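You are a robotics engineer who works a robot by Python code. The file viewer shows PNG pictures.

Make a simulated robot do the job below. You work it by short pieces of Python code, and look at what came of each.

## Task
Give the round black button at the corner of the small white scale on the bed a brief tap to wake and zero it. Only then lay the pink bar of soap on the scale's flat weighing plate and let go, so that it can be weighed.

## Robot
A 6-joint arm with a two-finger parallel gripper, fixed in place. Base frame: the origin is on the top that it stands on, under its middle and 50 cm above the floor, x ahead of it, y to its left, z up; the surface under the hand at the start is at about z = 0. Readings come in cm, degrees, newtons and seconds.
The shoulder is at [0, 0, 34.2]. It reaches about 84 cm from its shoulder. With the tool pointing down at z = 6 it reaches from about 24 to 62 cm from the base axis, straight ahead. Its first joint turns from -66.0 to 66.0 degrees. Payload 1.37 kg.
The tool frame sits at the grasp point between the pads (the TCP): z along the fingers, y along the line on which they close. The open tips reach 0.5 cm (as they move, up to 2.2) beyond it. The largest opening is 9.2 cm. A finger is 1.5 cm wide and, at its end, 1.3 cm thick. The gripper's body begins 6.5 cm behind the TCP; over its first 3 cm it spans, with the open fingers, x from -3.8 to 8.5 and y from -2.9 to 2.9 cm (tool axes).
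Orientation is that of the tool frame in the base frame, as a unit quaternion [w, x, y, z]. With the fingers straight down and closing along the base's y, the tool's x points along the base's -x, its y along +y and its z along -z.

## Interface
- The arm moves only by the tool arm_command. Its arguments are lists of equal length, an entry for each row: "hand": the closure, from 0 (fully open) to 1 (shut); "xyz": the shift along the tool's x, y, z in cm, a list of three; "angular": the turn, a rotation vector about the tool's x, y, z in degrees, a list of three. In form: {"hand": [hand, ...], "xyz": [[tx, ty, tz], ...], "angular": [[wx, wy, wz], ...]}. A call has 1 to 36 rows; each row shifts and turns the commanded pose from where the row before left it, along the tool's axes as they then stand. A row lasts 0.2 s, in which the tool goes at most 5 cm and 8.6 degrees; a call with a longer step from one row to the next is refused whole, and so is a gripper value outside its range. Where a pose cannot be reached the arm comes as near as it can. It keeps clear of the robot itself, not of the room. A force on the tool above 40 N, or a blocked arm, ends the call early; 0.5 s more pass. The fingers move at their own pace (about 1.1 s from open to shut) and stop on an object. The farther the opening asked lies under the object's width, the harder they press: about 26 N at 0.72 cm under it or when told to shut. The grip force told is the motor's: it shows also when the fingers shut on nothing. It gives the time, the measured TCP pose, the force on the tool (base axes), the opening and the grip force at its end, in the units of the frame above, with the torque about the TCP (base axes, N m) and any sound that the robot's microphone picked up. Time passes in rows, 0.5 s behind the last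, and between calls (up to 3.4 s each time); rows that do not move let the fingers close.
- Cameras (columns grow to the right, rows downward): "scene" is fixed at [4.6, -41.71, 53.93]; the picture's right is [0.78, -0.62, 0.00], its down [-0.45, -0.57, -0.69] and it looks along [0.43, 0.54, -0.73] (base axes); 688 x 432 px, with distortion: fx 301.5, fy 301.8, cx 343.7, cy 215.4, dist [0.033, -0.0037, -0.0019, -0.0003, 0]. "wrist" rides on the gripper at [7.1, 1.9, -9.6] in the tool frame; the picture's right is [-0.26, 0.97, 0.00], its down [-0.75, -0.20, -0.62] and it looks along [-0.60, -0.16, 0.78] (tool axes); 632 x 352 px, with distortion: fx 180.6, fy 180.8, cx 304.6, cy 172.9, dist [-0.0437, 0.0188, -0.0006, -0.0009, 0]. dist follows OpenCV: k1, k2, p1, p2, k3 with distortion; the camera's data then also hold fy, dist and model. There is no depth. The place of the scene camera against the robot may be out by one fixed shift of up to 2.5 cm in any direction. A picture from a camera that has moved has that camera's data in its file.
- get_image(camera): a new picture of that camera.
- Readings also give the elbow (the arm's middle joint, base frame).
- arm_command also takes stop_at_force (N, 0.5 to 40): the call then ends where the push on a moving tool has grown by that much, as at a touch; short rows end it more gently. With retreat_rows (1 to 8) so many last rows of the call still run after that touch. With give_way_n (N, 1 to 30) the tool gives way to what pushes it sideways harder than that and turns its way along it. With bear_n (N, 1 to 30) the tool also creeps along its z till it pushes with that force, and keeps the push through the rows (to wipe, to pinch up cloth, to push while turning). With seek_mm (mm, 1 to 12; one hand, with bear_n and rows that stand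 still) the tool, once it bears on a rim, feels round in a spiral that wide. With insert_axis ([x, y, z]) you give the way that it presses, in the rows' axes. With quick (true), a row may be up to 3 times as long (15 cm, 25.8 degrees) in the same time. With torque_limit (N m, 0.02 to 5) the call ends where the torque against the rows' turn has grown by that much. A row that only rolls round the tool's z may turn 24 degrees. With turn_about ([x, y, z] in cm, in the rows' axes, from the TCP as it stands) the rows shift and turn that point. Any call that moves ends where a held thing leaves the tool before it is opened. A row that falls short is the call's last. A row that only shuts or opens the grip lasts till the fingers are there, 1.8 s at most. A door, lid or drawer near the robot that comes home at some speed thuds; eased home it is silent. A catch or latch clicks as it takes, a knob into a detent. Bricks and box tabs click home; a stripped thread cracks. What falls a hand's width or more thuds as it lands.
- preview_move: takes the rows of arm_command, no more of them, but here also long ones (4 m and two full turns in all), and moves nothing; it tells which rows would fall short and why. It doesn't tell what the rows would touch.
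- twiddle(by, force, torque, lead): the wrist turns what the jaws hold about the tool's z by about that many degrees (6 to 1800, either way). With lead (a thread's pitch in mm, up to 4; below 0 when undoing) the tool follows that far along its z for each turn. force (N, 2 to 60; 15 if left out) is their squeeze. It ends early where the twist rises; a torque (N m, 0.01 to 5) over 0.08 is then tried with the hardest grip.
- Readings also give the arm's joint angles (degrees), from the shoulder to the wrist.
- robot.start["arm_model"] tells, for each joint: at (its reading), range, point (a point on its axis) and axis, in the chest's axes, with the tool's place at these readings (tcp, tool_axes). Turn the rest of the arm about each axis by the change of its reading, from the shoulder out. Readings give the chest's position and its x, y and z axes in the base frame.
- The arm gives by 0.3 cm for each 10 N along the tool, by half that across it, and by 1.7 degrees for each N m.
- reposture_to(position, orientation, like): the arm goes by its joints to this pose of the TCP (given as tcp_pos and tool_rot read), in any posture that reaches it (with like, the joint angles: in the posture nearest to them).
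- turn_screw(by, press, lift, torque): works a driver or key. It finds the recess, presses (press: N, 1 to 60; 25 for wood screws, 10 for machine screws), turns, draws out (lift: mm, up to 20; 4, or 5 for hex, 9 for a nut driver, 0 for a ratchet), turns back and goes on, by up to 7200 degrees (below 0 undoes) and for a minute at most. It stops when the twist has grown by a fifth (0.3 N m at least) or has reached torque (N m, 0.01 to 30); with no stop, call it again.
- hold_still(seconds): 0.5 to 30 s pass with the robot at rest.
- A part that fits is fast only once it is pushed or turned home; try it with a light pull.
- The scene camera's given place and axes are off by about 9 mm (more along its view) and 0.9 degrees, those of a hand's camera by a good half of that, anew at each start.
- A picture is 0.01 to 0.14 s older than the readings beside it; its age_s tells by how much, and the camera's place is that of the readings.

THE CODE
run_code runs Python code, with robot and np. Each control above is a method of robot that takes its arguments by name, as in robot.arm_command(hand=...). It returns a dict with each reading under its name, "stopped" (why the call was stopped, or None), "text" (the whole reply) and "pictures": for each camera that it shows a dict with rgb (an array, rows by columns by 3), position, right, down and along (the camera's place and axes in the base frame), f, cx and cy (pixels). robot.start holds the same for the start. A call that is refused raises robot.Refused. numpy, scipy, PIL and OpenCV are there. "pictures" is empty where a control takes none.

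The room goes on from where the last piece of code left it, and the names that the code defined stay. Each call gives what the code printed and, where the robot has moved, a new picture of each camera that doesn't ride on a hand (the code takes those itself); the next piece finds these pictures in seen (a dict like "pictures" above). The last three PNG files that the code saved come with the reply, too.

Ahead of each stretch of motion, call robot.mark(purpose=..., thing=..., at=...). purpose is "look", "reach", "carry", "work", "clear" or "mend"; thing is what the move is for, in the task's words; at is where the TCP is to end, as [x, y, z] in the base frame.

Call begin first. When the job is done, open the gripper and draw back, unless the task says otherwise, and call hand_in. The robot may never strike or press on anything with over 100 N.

Request:
begin()

```text
The code runs in /workdir/runs/start0.
t: 0.0
tcp_pos: [36.32, -12.6, 21.55]
tool_rot: [-0.001, 0.0, 1.0, 0.0]
wrist_force: [-0.2, 0.0, 0.0]
ft_torque: [-0.01, 0.01, -0.01]
finger_gap: 9.21
finger_force: 0.1
joint angles: [19.2, 31.1, 0.0, 117.5, 0.0, 31.4, -19.2]
elbow: [19.81, -6.67, 63.36]
chest position: [-0.02, 0.04, 34.21]
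chest axes: [[1.0, 0.0, 0.0], [0.0, 1.0, 0.0], [0.0, 0.0, 1.0]]
at 0 s; pictures: scene
```

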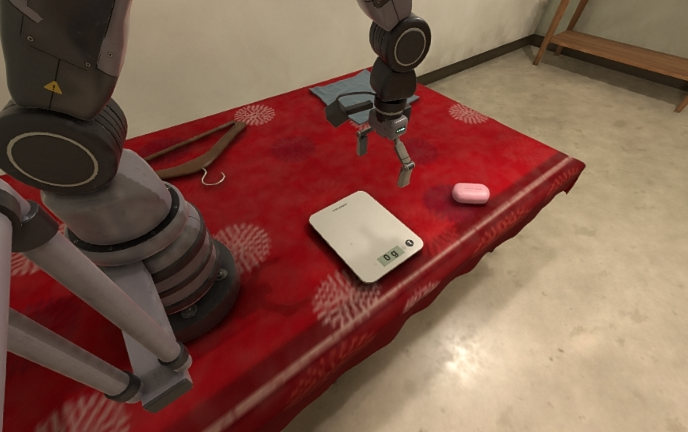

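```python
from PIL import Image
import cv2
print(robot.start.keys())
print(robot.start['text'])
print(robot.start['arm_model'])
s=robot.get_image(camera='scene'); w=robot.get_image(camera='wrist')
print(s.keys()); print(s['text'])
S=s['pictures']['scene']; W=w['pictures']['wrist']
for P in (S,W):
    print({k:v for k,v in P.items() if k!='rgb'})
Image.fromarray(S['rgb']).crop((290,150,520,300)).resize((1380,900),Image.LANCZOS).save('s.png')
Image.fromarray(W['rgb']).resize((1264,704),Image.LANCZOS).save('w.png')
```

```text
dict_keys(['stopped', 'text', 't', 'tcp_pos', 'tool_rot', 'wrist_force', 'ft_torque', 'finger_gap', 'finger_force', 'joint angles', 'elbow', 'chest position', 'chest axes', 'pictures', 'arm_model'])
t: 0.0
tcp_pos: [36.32, -12.6, 21.55]
tool_rot: [-0.001, 0.0, 1.0, 0.0]
wrist_force: [-0.2, 0.0, 0.0]
ft_torque: [-0.01, 0.01, -0.01]
finger_gap: 9.21
finger_force: 0.1
joint angles: [19.2, 31.1, 0.0, 117.5, 0.0, 31.4, -19.2]
elbow: [19.81, -6.67, 63.36]
chest position: [-0.02, 0.04, 34.21]
chest axes: [[1.0, 0.0, 0.0], [0.0, 1.0, 0.0], [0.0, 0.0, 1.0]]
{'at': [19.17, 31.14, 0.0, 117.48, -0.01, 31.38, -19.17], 'range': [[-64.0, 64.0], [-84.0, 118.0], [0.0, 0.0], [2.0, 147.0], [-164.0, 164.0], [-115.0, 115.0], [-172.0, 172.0]], 'point': [[0.0, 0.0, -12.2], [0.0, 0.0, 0.0], [5.25, -1.83, 9.2], [19.97, -6.94, 29.1], [26.86, -9.34, 23.0], [36.28, -12.61, 6.65], [36.28, -12.61, -0.15]], 'axis': [[0.0, 0.0, -1.0], [0.3283, 0.9446, 0.0], [0.0, 0.0, 0.0], [0.3283, 0.9446, 0.0], [0.4918, -0.171, -0.8537], [0.3282, 0.9446, -0.0001], [0.0, 0.0, -1.0]], 'slides': [False, False, False, False, False, False, False], 'tcp': [36.28, -12.61, -12.75], 'tool_axes': [[-1.0, -0.0001, 0.0], [-0.0001, 1.0, 0.0], [0.0, 0.0, -1.0]]}
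dict_keys(['stopped', 'text', 'taken', 'pictures'])
taken
{'position': array([  4.6 , -41.71,  53.93]), 'right': array([ 0.7826, -0.6225,  0.    ]), 'down': array([-0.4525, -0.569 , -0.6866]), 'along': array([ 0.4274,  0.5374, -0.727 ]), 'f': 301.5, 'cx': 343.7, 'cy': 215.4, 'fy': 301.8, 'dist': array([ 0.033 , -0.0037, -0.0019, -0.0003,  0.    ]), 'model': 'radial', 'age_s': 0.026}
{'position': array([ 29.1 , -10.61,  31.04]), 'right': array([ 2.610e-01,  9.653e-01, -9.000e-04]), 'down': array([ 0.7542, -0.2034,  0.6243]), 'along': array([ 0.6025, -0.1636, -0.7811]), 'f': 180.6, 'cx': 304.6, 'cy': 172.9, 'fy': 180.8, 'dist': array([-0.0437,  0.0188, -0.0006, -0.0009,  0.    ]), 'model': 'radial', 'age_s': 0.054}
at 0 s; pictures: s.png, w.png
```

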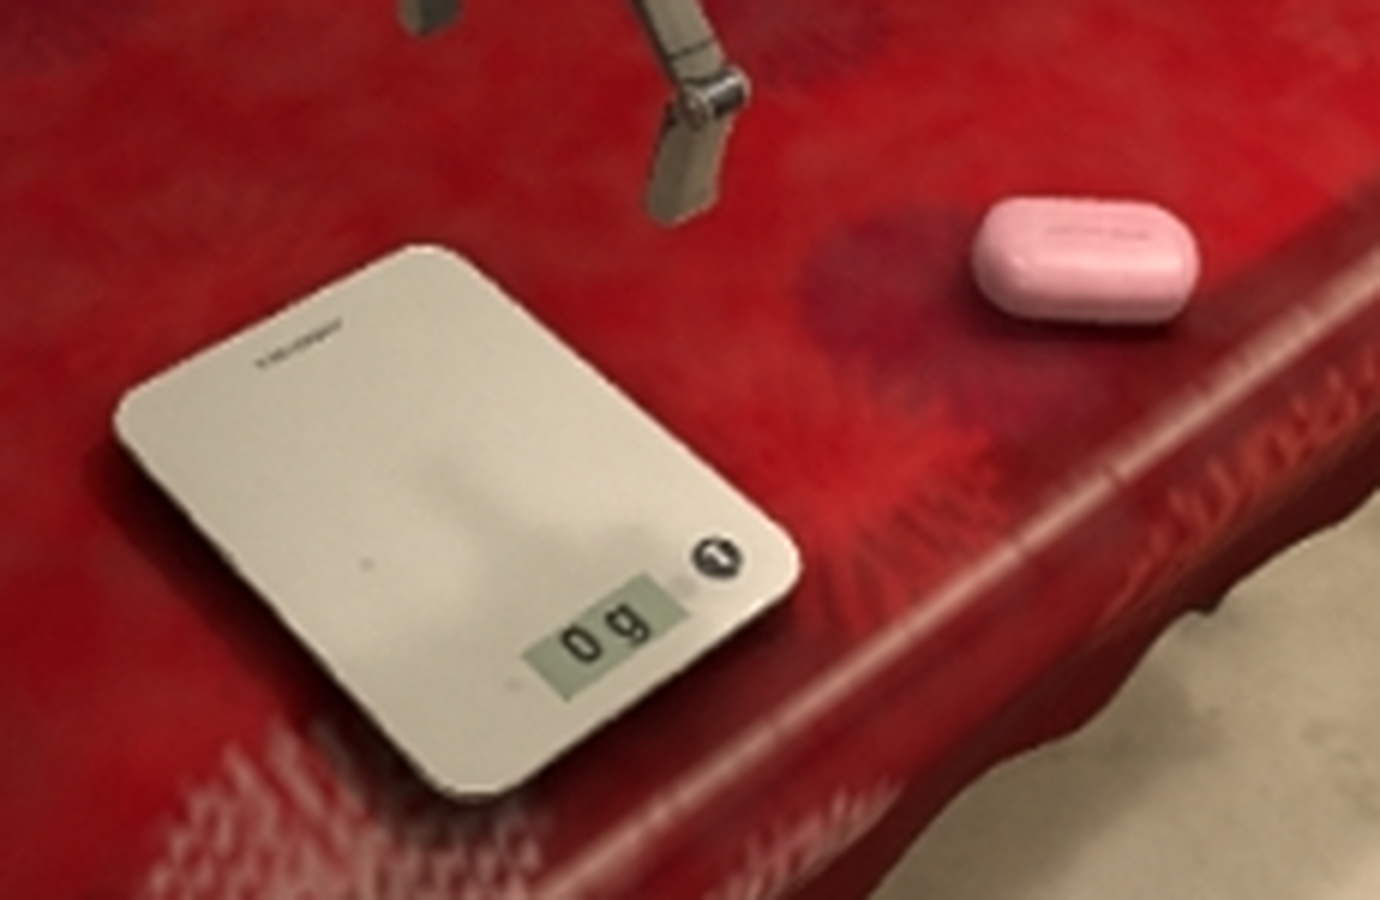

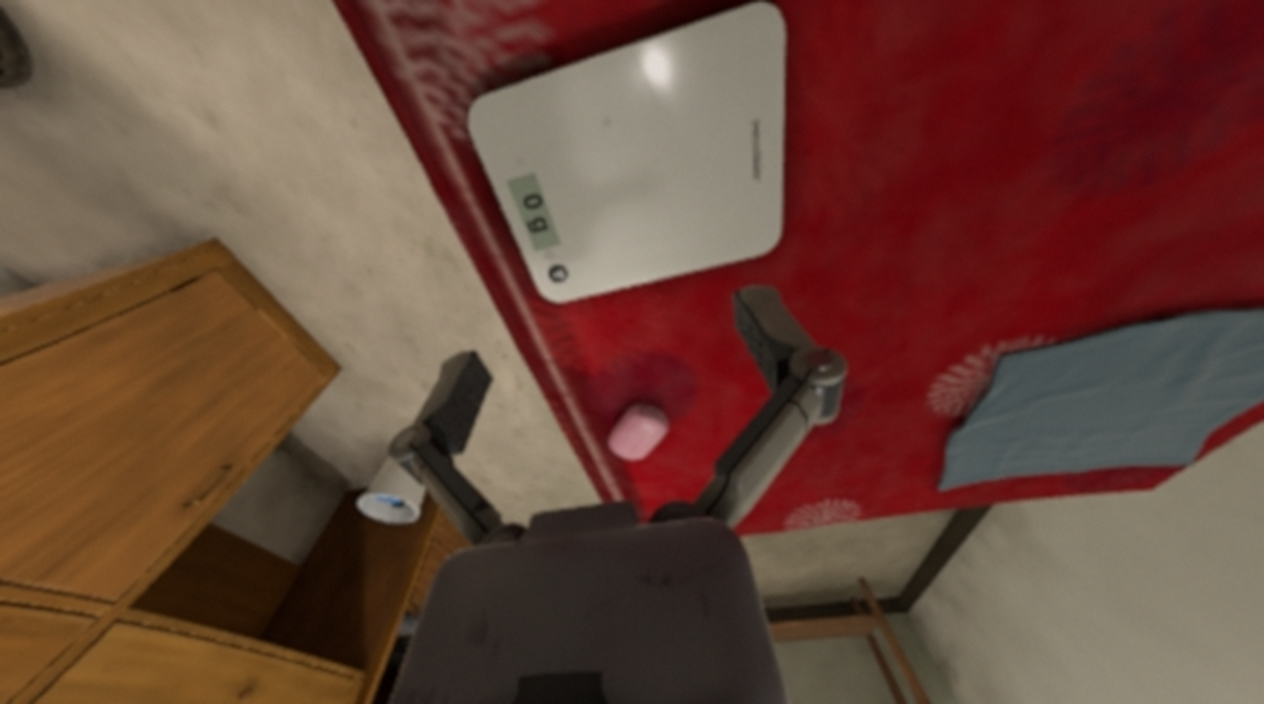

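```python
def ray(P,u,v):
    K=np.array([[P['f'],0,P['cx']],[0,P['fy'],P['cy']],[0,0,1]])
    x,y=cv2.undistortPoints(np.array([[[u,v]]],float),K,np.array(P['dist'],float))[0,0]
    d=P['right']*x+P['down']*y+P['along']
    return np.array(P['position']),d/np.linalg.norm(d)
def onz(P,u,v,z):
    o,d=ray(P,u,v); return o+d*(z-o[2])/d[2]
def tri(*rs):
    A=np.zeros((3,3));b=np.zeros(3)
    for o,d in rs:
        M=np.eye(3)-np.outer(d,d);A+=M;b+=M@o
    p=np.linalg.solve(A,b)
    return p,[np.linalg.norm(np.cross(p-o,d)) for o,d in rs]
def proj(P,p):
    q=np.array(p,float)-P['position']; c=np.array([q@P['right'],q@P['down'],q@P['along']])
    K=np.array([[P['f'],0,P['cx']],[0,P['fy'],P['cy']],[0,0,1]])
    return cv2.projectPoints(c[None],np.zeros(3),np.zeros(3),K,np.array(P['dist'],float))[0][0,0]
np.set_printoptions(precision=2,suppress=True)
sc=lambda x,y:(290+x/6-.5,150+y/6-.5)
wc=lambda x,y:(x/2-.5,y/2-.5)
pairs={'button':((717,557),(558,273)),'soap':((1085,258),(638,432)),'dot':((367,564),(607,122)),'logo':((298,343),(756,150)),
'd1':((522,654),(534,174)),'d2':((568,703),(508,180)),'d3':((691,615),(534,251)),'d4':((644,571),(560,244))}
for k,(a,b) in pairs.items():
    print(k,tri(ray(S,*sc(*a)),ray(W,*wc(*b))), onz(S,*sc(*a),2),onz(W,*wc(*b),2))
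for a in [(100,415),(430,230),(815,565),(460,815)]: print(onz(S,*sc(*a),2))
for a in [(785,-5),(782,252),(545,308),(462,102)]: print(onz(W,*wc(*a),2))
Image.fromarray(W['rgb']).crop((220,60,400,250)).resize((1080,1140),Image.BICUBIC).save('w.png')
```

```text
button (array([ 41.59, -18.69,   2.29]), [np.float64(0.47210222609121616), np.float64(0.4721022260912175)]) [ 41.25 -18.52   2.  ] [ 42.22 -18.98   2.  ]
soap (array([ 65.72, -16.92,   1.82]), [np.float64(0.20007232588042545), np.float64(0.20007232588042237)]) [ 65.2  -17.09   2.  ] [ 65.81 -16.89   2.  ]
dot (array([ 31.58, -11.31,   2.23]), [np.float64(0.690722592600973), np.float64(0.6907225926009696)]) [ 31.08 -10.85   2.  ] [ 32.19 -11.69   2.  ]
logo (array([35.78, -1.77,  3.36]), [np.float64(0.6180130845637773), np.float64(0.6180130845637866)]) [36.08 -0.35  2.  ] [36.64 -1.7   2.  ]
d1 (array([ 33.4 , -17.52,   2.09]), [np.float64(0.6628763443955452), np.float64(0.6628763443955444)]) [ 32.79 -17.26   2.  ] [ 34.01 -17.88   2.  ]
d2 (array([ 33.41, -19.75,   1.65]), [np.float64(0.5826920586406411), np.float64(0.5826920586406316)]) [ 32.64 -19.72   2.  ] [ 33.88 -19.95   2.  ]
d3 (array([ 39.1 , -19.91,   2.2 ]), [np.float64(0.5557182211860306), np.float64(0.5557182211860175)]) [ 38.61 -19.75   2.  ] [ 39.73 -20.24   2.  ]
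d4 (array([ 39.08, -17.57,   2.33]), [np.float64(0.5258989144450855), np.float64(0.5258989144450952)]) [ 38.71 -17.33   2.  ] [ 39.73 -17.88   2.  ]
[27.59  1.33  2.  ]
[44.78  1.54  2.  ]
[ 43.75 -20.98   2.  ]
[ 26.92 -20.65   2.  ]
[28.69  0.13  2.  ]
[45.3   0.29  2.  ]
[ 45.34 -21.44   2.  ]
[ 28.46 -20.83   2.  ]
at 0 s; pictures: w.png
```

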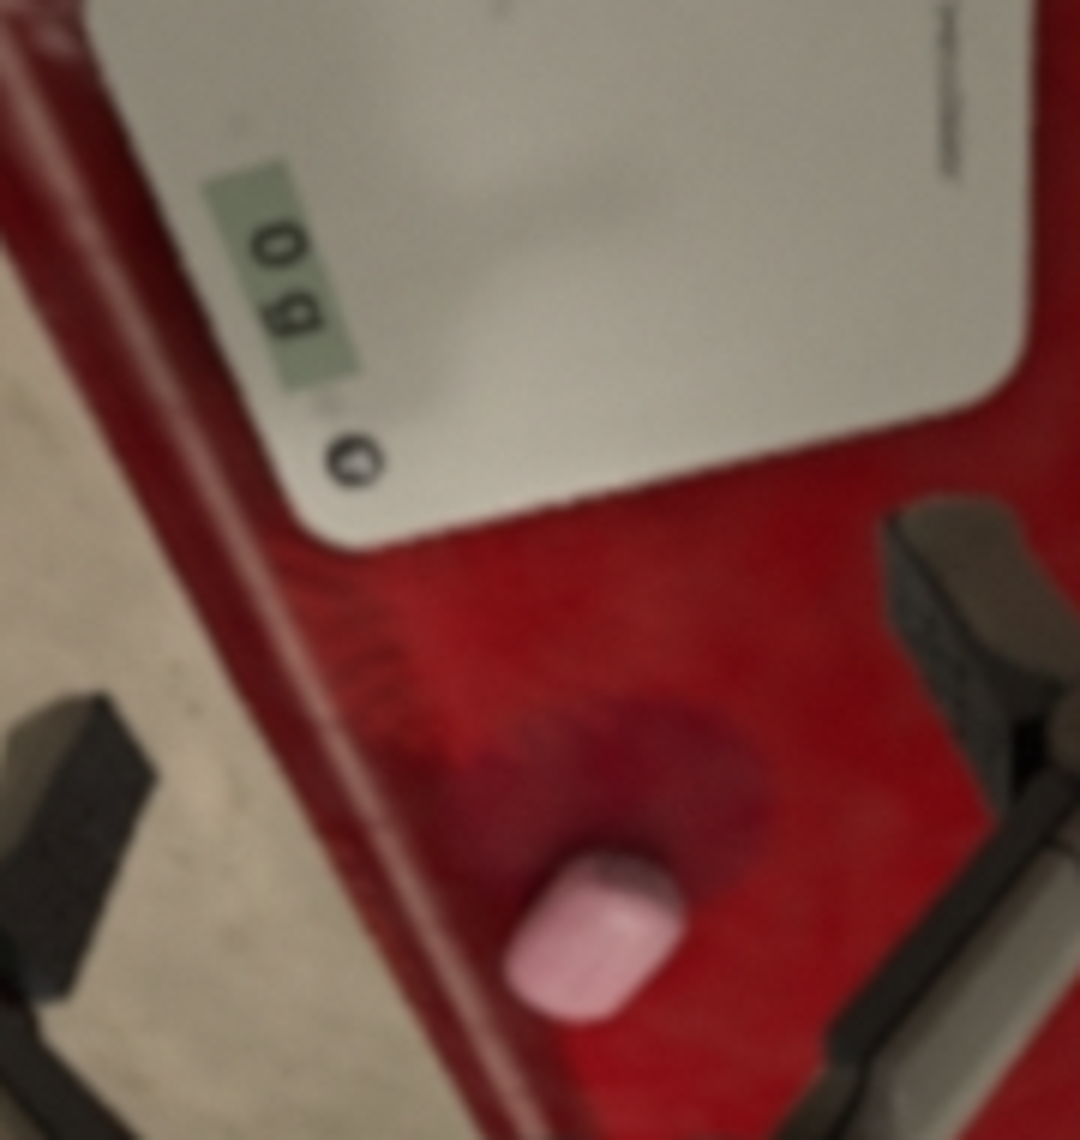

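```python
from scipy.spatial.transform import Rotation as Rot, Slerp
def Rq(q): return Rot.from_quat([q[1],q[2],q[3],q[0]])
def pose(r): return np.array(r['tcp_pos'],float),Rq(r['tool_rot'])
def rows_from(p0,R0,ps,Rs,hs):
    xyz=[];ang=[]
    for p,R in zip(ps,Rs):
        xyz.append([float(v) for v in R0.inv().apply(p-p0)]); ang.append([float(v) for v in (R0.inv()*R).as_rotvec(degrees=True)])
        p0,R0=p,R
    return dict(hand=[float(h) for h in hs],xyz=xyz,angular=ang)
def ease(n):
    t=np.arange(1,n+1)/n; return 0.5*t+0.5*(1-np.cos(np.pi*t))/2
def line(p0,R0,p1,R1,n,h):
    s=ease(n); sl=Slerp([0,1],Rot.concatenate([R0,R1]))
    return rows_from(p0,R0,[p0+(np.array(p1)-p0)*t for t in s],[sl(min(t,1)) for t in s],[h]*n if np.isscalar(h) else h)
Rdown=Rq([0,0,1,0])
p0,R0=pose(robot.start)
tgt=np.array([42.0,-18.85,8.0])
rows=line(p0,R0,tgt,Rdown,8,1.0)
print(robot.preview_move(**rows)['text'])
robot.mark(purpose='reach',thing='round black button of the scale',at=tgt.tolist())
r=robot.arm_command(**rows); print(r['text'])
W1=robot.get_image(camera='wrist')['pictures']['wrist']; S1=robot.get_image(camera='scene')['pictures']['scene']
Image.fromarray(W1['rgb']).resize((1896,1056),Image.BICUBIC).save('w.png')
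Image.fromarray(S1['rgb']).crop((290,150,520,300)).resize((1380,900),Image.LANCZOS).save('s.png')
```

```text
every row is in reach
t: 2.0
tcp_pos: [41.89, -18.92, 7.81]
tool_rot: [0.001, -0.001, 1.0, -0.001]
wrist_force: [-0.1, -0.1, -0.7]
ft_torque: [-0.01, -0.01, -0.01]
finger_gap: 0.0
finger_force: 20.8
joint angles: [24.1, 56.2, 0.0, 99.3, -0.3, 24.3, -23.9]
elbow: [28.85, -12.93, 51.74]
joints allow a turn about the tool's z of: [190.0, -150.0]
chest position: [-0.02, 0.04, 34.21]
chest axes: [[1.0, 0.0, 0.0], [0.0, 1.0, 0.0], [0.0, 0.0, 1.0]]
at 2 s; pictures: scene, w.png, s.png
```

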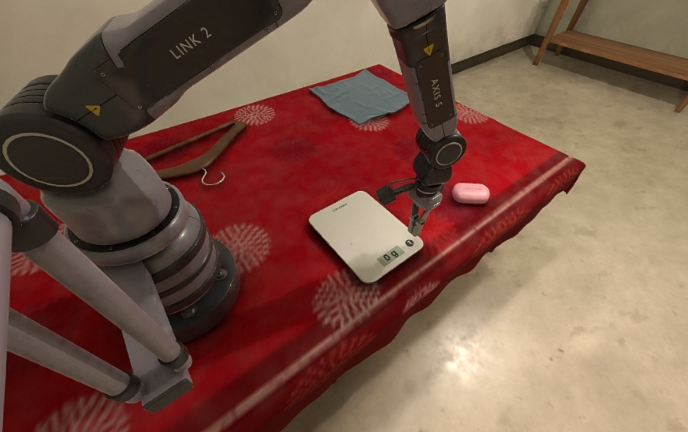

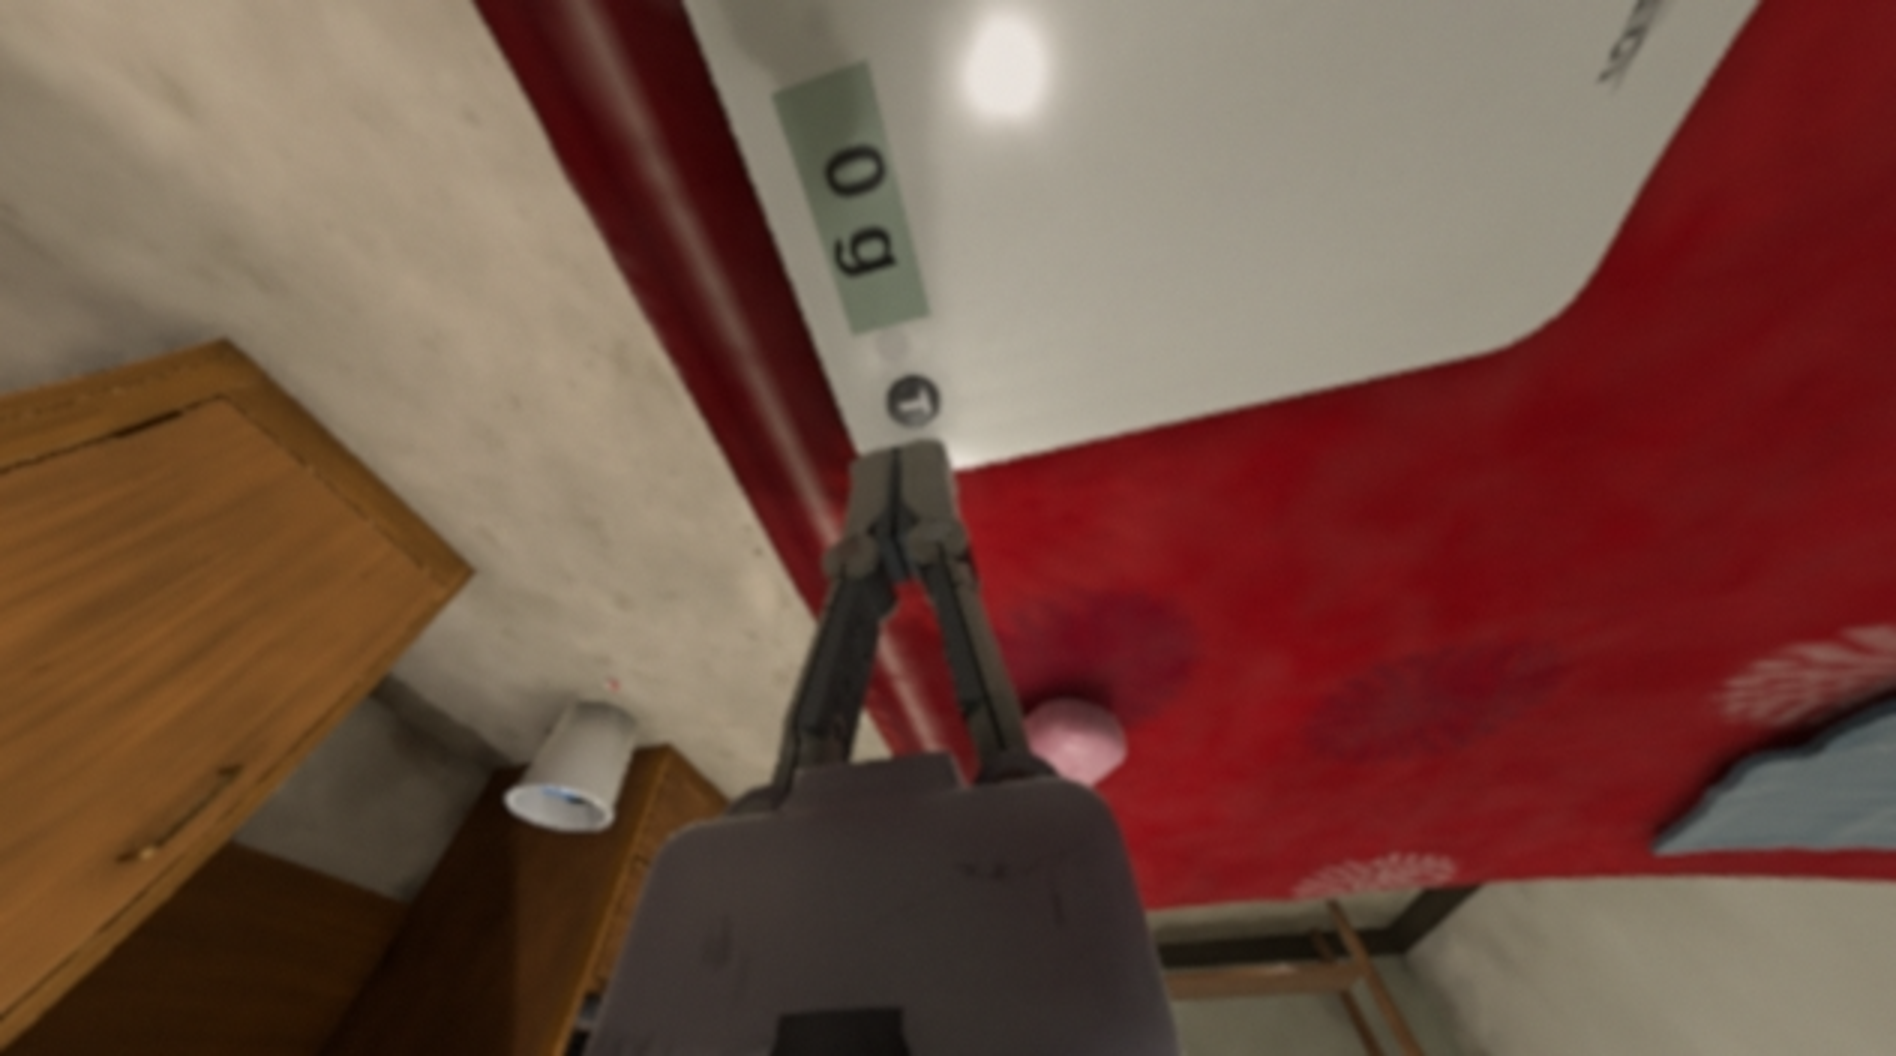

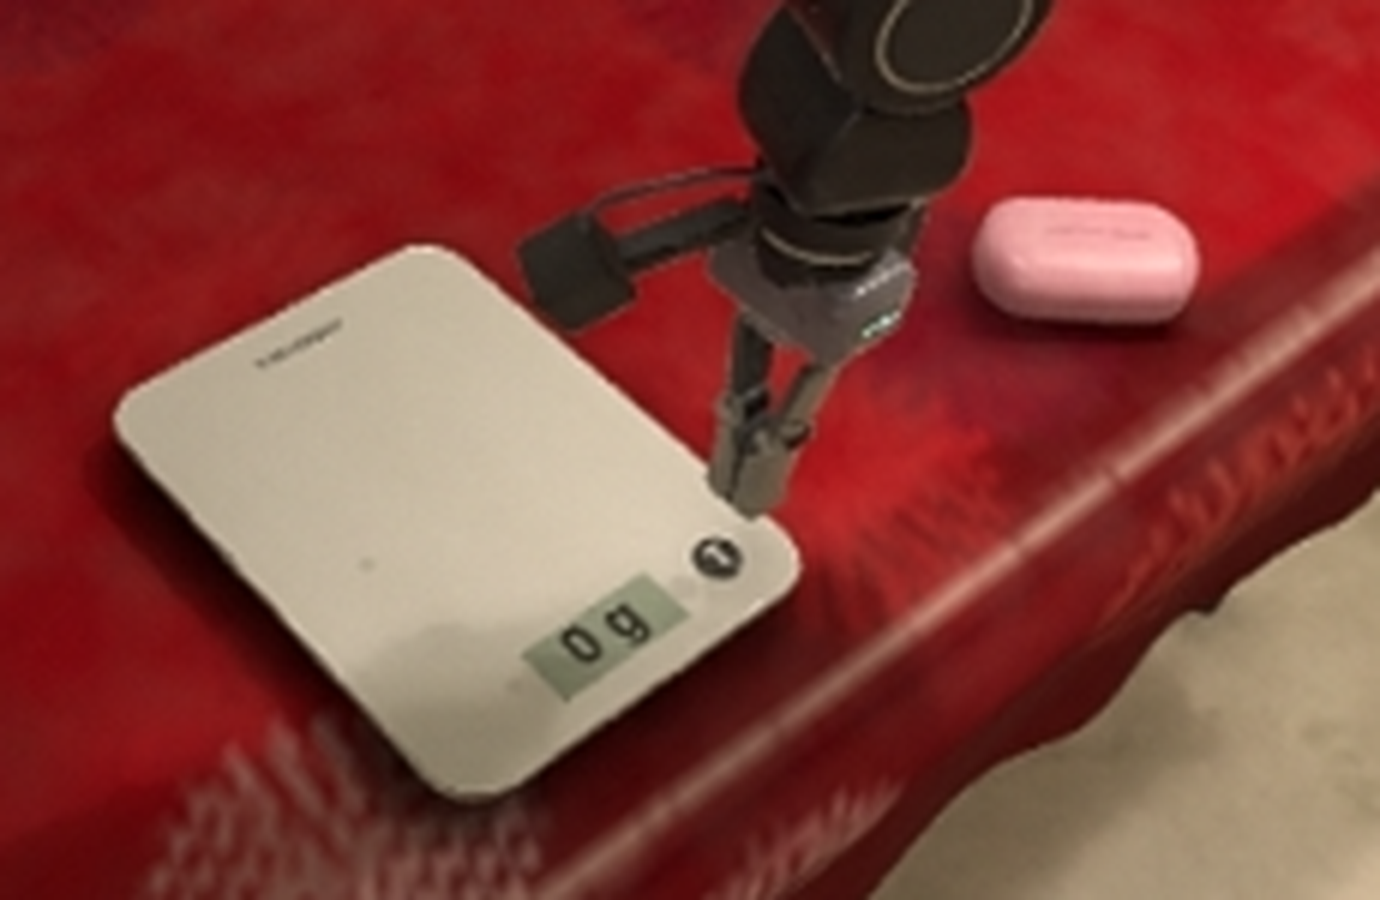

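```python
w3=lambda x,y:(x/3-.5,y/3-.5)
wz=lambda x,y:(220+x/6-.5,60+y/6-.5)
for k,a,b in [('btn',(355,460),(913,400)),('d1',(285,159),(866,61)),('d2',(202,183),(772,94)),('d3',(283,393),(853,336)),('d4',(361,373),(931,315))]:
    print(k,tri(ray(W,*wz(*a)),ray(W1,*w3(*b))),onz(W1,*w3(*b),2.2))
p,R=pose(r)
print({k:v for k,v in W1.items() if k!='rgb'})
for t in [(0.75,0,2.2),(0.75,1.3,2.2),(0.75,-1.3,2.2),(0,0,2.2),(-.75,-1.3,2.2)]:
    q=p+R.apply(t); print(t,(proj(W1,q)+.5)*3,(proj(S1,q)+.5-[290,150])*6)
p0,R0=pose(robot.start)
for t in [(0.75,4.6,.5),(0.75,-4.6,.5),(-0.75,4.6,.5),(-0.75,-4.6,.5)]:
    q=p0+R0.apply(t); print(t,(proj(W,q)+.5-[220,60])*6,(proj(S,q)+.5-[290,150])*6)
Image.fromarray(W1['rgb']).crop((260,100,350,200)).resize((900,1000),Image.BICUBIC).save('w.png')
```

```text
btn (array([ 42.13, -18.91,   2.11]), [np.float64(0.06952389257824054), np.float64(0.06952389257823842)]) [ 42.01 -18.88   2.2 ]
d1 (array([ 33.96, -17.76,   2.09]), [np.float64(0.003738287552512827), np.float64(0.003738287552512047)]) [ 33.97 -17.75   2.2 ]
d2 (array([ 33.94, -20.01,   2.02]), [np.float64(0.01394432170290589), np.float64(0.013944321702897864)]) [ 33.96 -19.96   2.2 ]
d3 (array([ 39.3 , -19.79,   3.25]), [np.float64(0.015698777466403677), np.float64(0.015698777466407864)]) [ 39.65 -20.01   2.2 ]
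d4 (array([ 39.49, -17.69,   2.71]), [np.float64(0.007618807267475498), np.float64(0.007618807267469913)]) [ 39.65 -17.72   2.2 ]
{'position': array([ 34.75, -16.81,  17.42]), 'right': array([ 0.26,  0.97, -0.  ]), 'down': array([ 0.75, -0.2 ,  0.63]), 'along': array([ 0.61, -0.17, -0.78]), 'f': 180.6, 'cx': 304.6, 'cy': 172.9, 'fy': 180.8, 'dist': array([-0.04,  0.02, -0.  , -0.  ,  0.  ]), 'model': 'radial', 'age_s': 0.046}
(0.75, 0, 2.2) [901.23 431.93] [739.79 501.06]
(0.75, 1.3, 2.2) [952.42 419.72] [712.08 478.94]
(0.75, -1.3, 2.2) [851.63 443.82] [768.13 523.7 ]
(0, 0, 2.2) [909.35 456.84] [754.51 490.75]
(-0.75, -1.3, 2.2) [870.18 490.65] [797.49 502.72]
(0.75, 4.6, 0.5) [912.84 499.95] [431.86  46.52]
(0.75, -4.6, 0.5) [116.86 678.92] [648.58 201.09]
(-0.75, 4.6, 0.5) [917.77 613.2 ] [468.73  28.45]
(-0.75, -4.6, 0.5) [173.48 768.22] [686.38 179.33]
at 2 s; pictures: w.png
```

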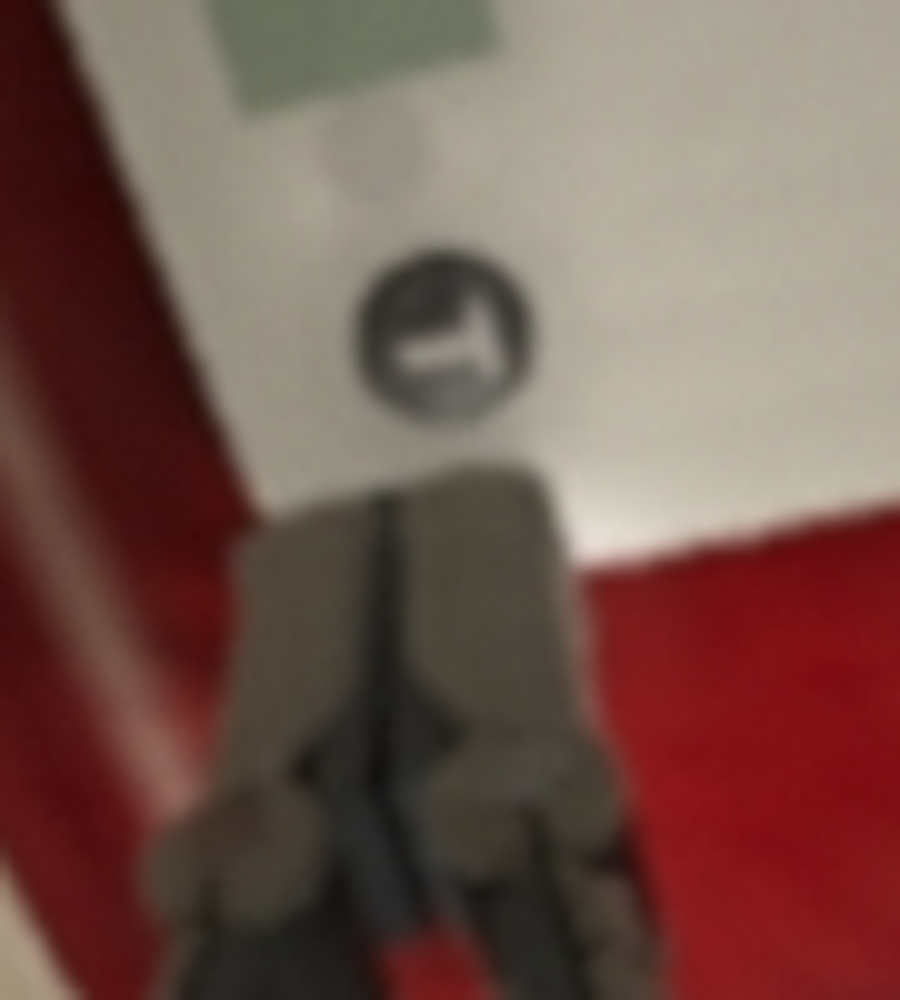

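```python
p,R=pose(r)
bx,by=41.82,-18.78
ps=[p+(np.array([bx,by,5.2])-p)*t for t in np.arange(1,6)/5]
ps+=[np.array([bx,by,5.2-0.2*i]) for i in range(1,12)]
z=ps[-1][2]
ps+=[np.array([bx,by,z+d]) for d in (1.2,2.8,4.0)]
rows=rows_from(p,R,ps,[R]*len(ps),[1]*len(ps))
robot.mark(purpose='work',thing='round black button of the scale',at=[bx,by,4.2])
r=robot.arm_command(**rows,stop_at_force=4,retreat_rows=3); print(r['text'],r['stopped'])
W2=robot.get_image(camera='wrist')['pictures']['wrist']; S2=robot.get_image(camera='scene')['pictures']['scene']
Image.fromarray(W2['rgb']).resize((1896,1056),Image.BICUBIC).save('w.png')
Image.fromarray(S2['rgb']).crop((290,150,520,300)).resize((1380,900),Image.LANCZOS).save('s.png')
```

```text
t: 6.4
tcp_pos: [41.85, -18.48, 7.98]
tool_rot: [0.001, 0.0, 1.0, -0.001]
wrist_force: [0.7, -0.7, -0.7]
ft_torque: [0.03, 0.05, 0.01]
finger_gap: 0.0
finger_force: 21.1
joint angles: [23.9, 55.8, 0.0, 99.8, -0.3, 24.2, -23.7]
elbow: [28.57, -12.74, 51.82]
joints allow a turn about the tool's z of: [190.0, -150.0]
a touch in row 14; it went on from row 17
chest position: [-0.02, 0.04, 34.21]
chest axes: [[1.0, 0.0, 0.0], [0.0, 1.0, 0.0], [0.0, 0.0, 1.0]]
heard: click None
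at 6 s; pictures: scene, w.png, s.png
```

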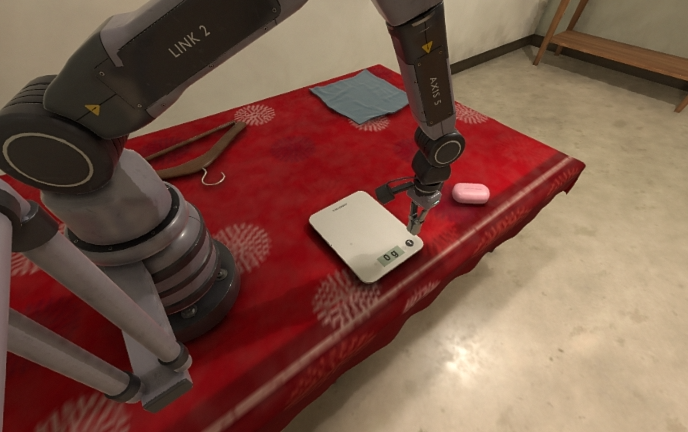

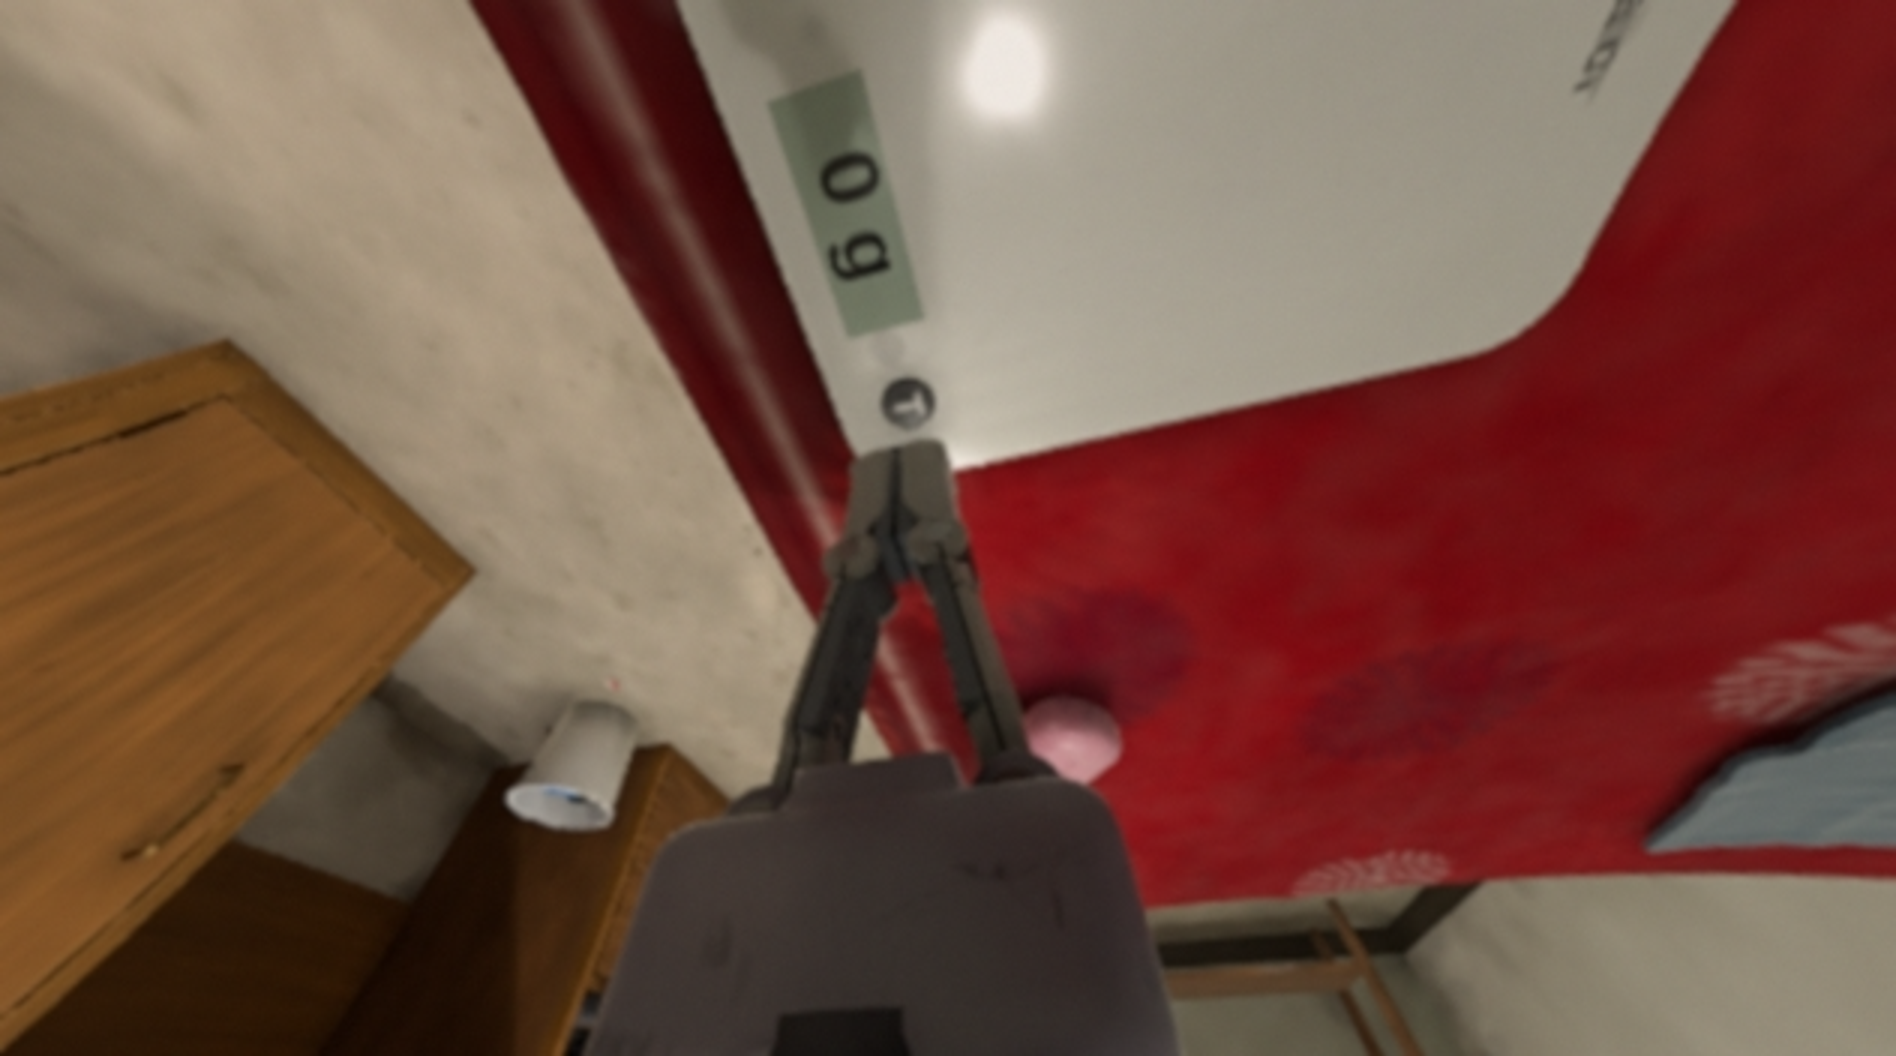

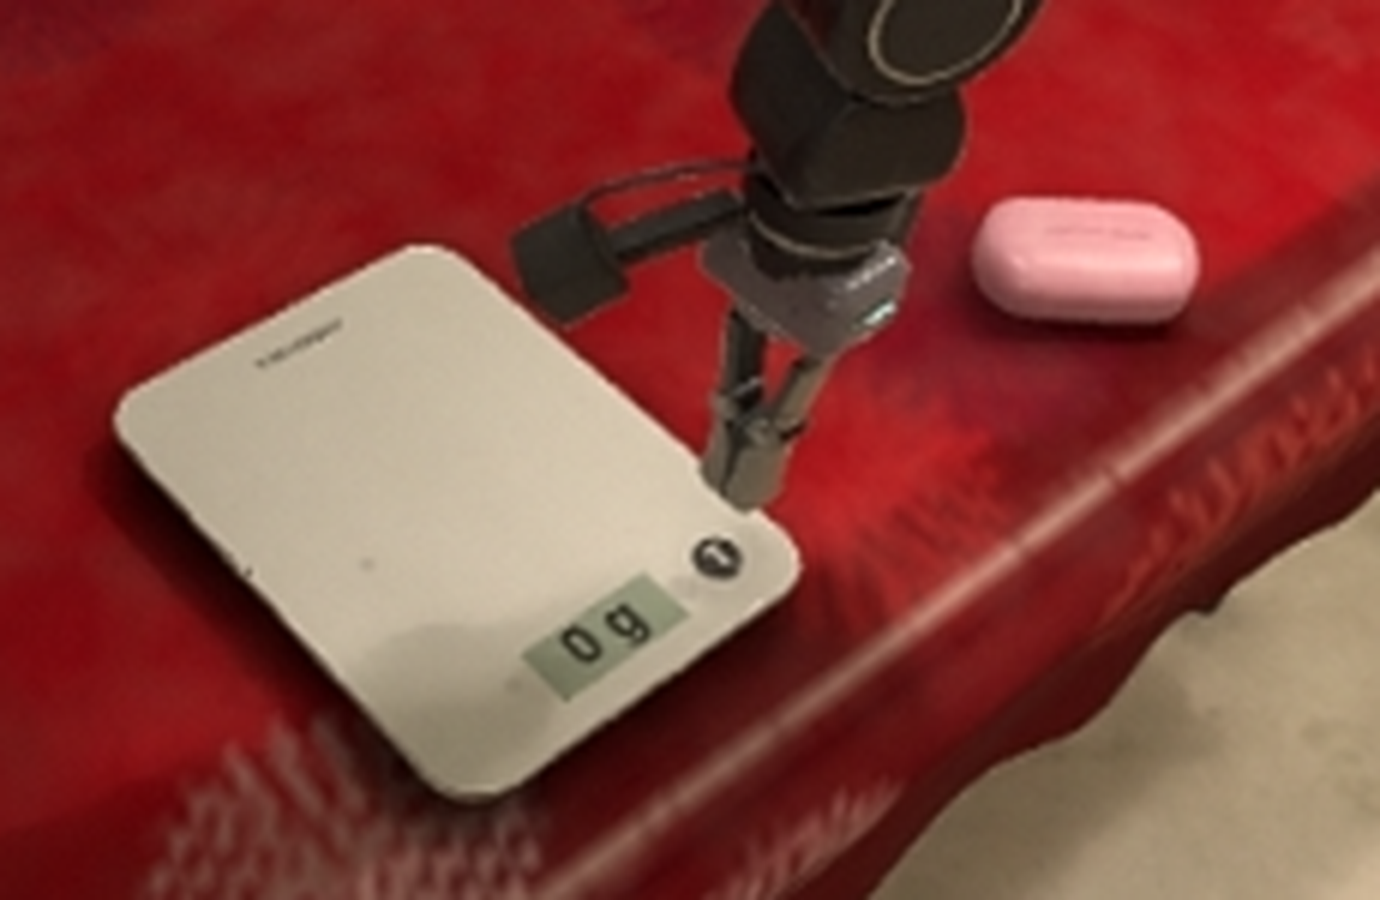

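```python
from scipy.optimize import least_squares
def soapmask(P,box,thr=85):
    x0,y0,x1,y1=box
    im=cv2.resize(P['rgb'][y0:y1,x0:x1],None,fx=6,fy=6,interpolation=cv2.INTER_CUBIC).astype(int)
    m=((im[...,2]>thr)&(im[...,0]>im[...,1]+20)).astype(np.uint8)
    cs,_=cv2.findContours(m,cv2.RETR_EXTERNAL,cv2.CHAIN_APPROX_NONE)
    c=max(cs,key=cv2.contourArea)
    vis=cv2.drawContours(im.astype(np.uint8).copy(),[c],-1,(0,255,0),1)
    return (c[:,0]+.5)/6-.5+[x0,y0],vis
cS,v1=soapmask(S,(445,175,495,212),60); cW,v2=soapmask(W,(300,197,350,234),45)
Image.fromarray(np.hstack([v1,v2])).resize((1200,444)).save('m.png')
def projN(P,pts):
    q=pts-P['position']; c=np.stack([q@P['right'],q@P['down'],q@P['along']],1)
    K=np.array([[P['f'],0,P['cx']],[0,P['fy'],P['cy']],[0,0,1]])
    return cv2.projectPoints(c,np.zeros(3),np.zeros(3),K,np.array(P['dist'],float))[0][:,0]
i=np.arange(400)+.5; ph=np.arccos(1-2*i/400); th=np.pi*(1+5**.5)*i
sph=np.stack([np.cos(th)*np.sin(ph),np.sin(th)*np.sin(ph),np.cos(ph)],1)
def model(x,y,yaw,L,Wd,H,rr,z0=0):
    rad=np.array([rr,rr,H*0.42])
    pts=sph*rad+np.sign(sph)*(np.array([L,Wd,H])/2-rad)
    return Rot.from_euler('z',yaw,degrees=True).apply(pts)+[x,y,z0+H/2]
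dirs=np.stack([np.cos(np.arange(36)*np.pi/18),np.sin(np.arange(36)*np.pi/18)])
def res(v):
    m=model(*v[:7])
    return np.r_[(projN(S,m+[v[7],v[8],0])@dirs).max(0)-(cS@dirs).max(0),(projN(W,m)@dirs).max(0)-(cW@dirs).max(0)]
f=least_squares(res,[65.7,-17,-40,8,5,3,1.5,0,0]); print(f.x,np.std(f.fun))
```

```text
[ 66.5  -17.09 -41.44   8.81   5.9    3.81   2.4   -1.07   0.08] 0.20155409674273364
at 6 s; pictures: m.png
```

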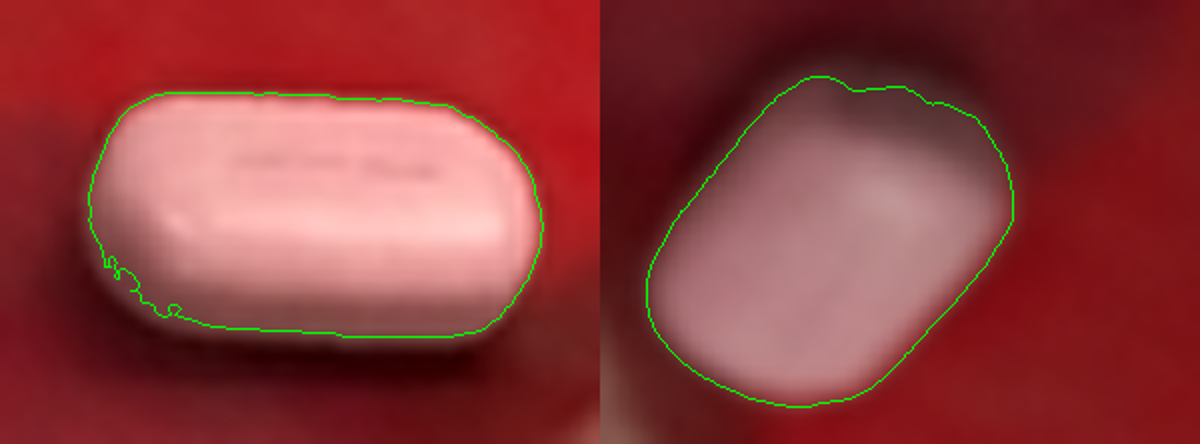

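```python
def Rt(yaw,tilt): return Rot.from_euler('z',yaw,degrees=True)*Rot.from_euler('y',-tilt,degrees=True)*Rdown
p,R=pose(r)
for tilt in (10,15,20,25,30,35):
    Rg=Rt(-41.5,tilt); g=np.array([66,-16.8,2.0]); pre=g-Rg.apply([0,0,8])
    rows=rows_from(p,R,[pre,g,g+[0,0,6],np.array([36.6,-8.5,10]),np.array([36.6,-8.5,4.4])],[Rg,Rg,Rg,Rg,Rg],[0]*5)
    print(tilt,Rg.apply([0,0,1]),robot.preview_move(**rows)['text'])
```

```text
10 [ 0.13 -0.12 -0.98] would fall short: row 2, 3 (row 2: the arm is stretched; short by 7.9 cm and 0.0 degrees; another posture of the arm reaches the last pose)
15 [ 0.19 -0.17 -0.97] would fall short: row 2, 3, 5 (row 2: the arm is stretched; short by 2.0 cm and 0.0 degrees; another posture of the arm reaches the last pose)
20 [ 0.26 -0.23 -0.94] would fall short: row 4, 5 (row 4: joint 6 at its end (1 is at the shoulder); short by 1.1 cm and 0.0 degrees; another posture of the arm reaches the last pose)
25 [ 0.32 -0.28 -0.91] would fall short: row 4, 5 (row 4: joint 6 at its end (1 is at the shoulder); short by 3.5 cm and 0.0 degrees; another posture of the arm reaches the last pose)
30 [ 0.37 -0.33 -0.87] would fall short: row 4, 5 (row 4: joint 6 at its end (1 is at the shoulder); short by 5.6 cm and 1.0 degrees; another posture of the arm reaches the last pose)
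35 [ 0.43 -0.38 -0.82] would fall short: row 4, 5 (row 4: joint 6 at its end (1 is at the shoulder); short by 7.9 cm and 1.0 degrees; another posture of the arm reaches the last pose)
at 6 s; pictures: scene
```

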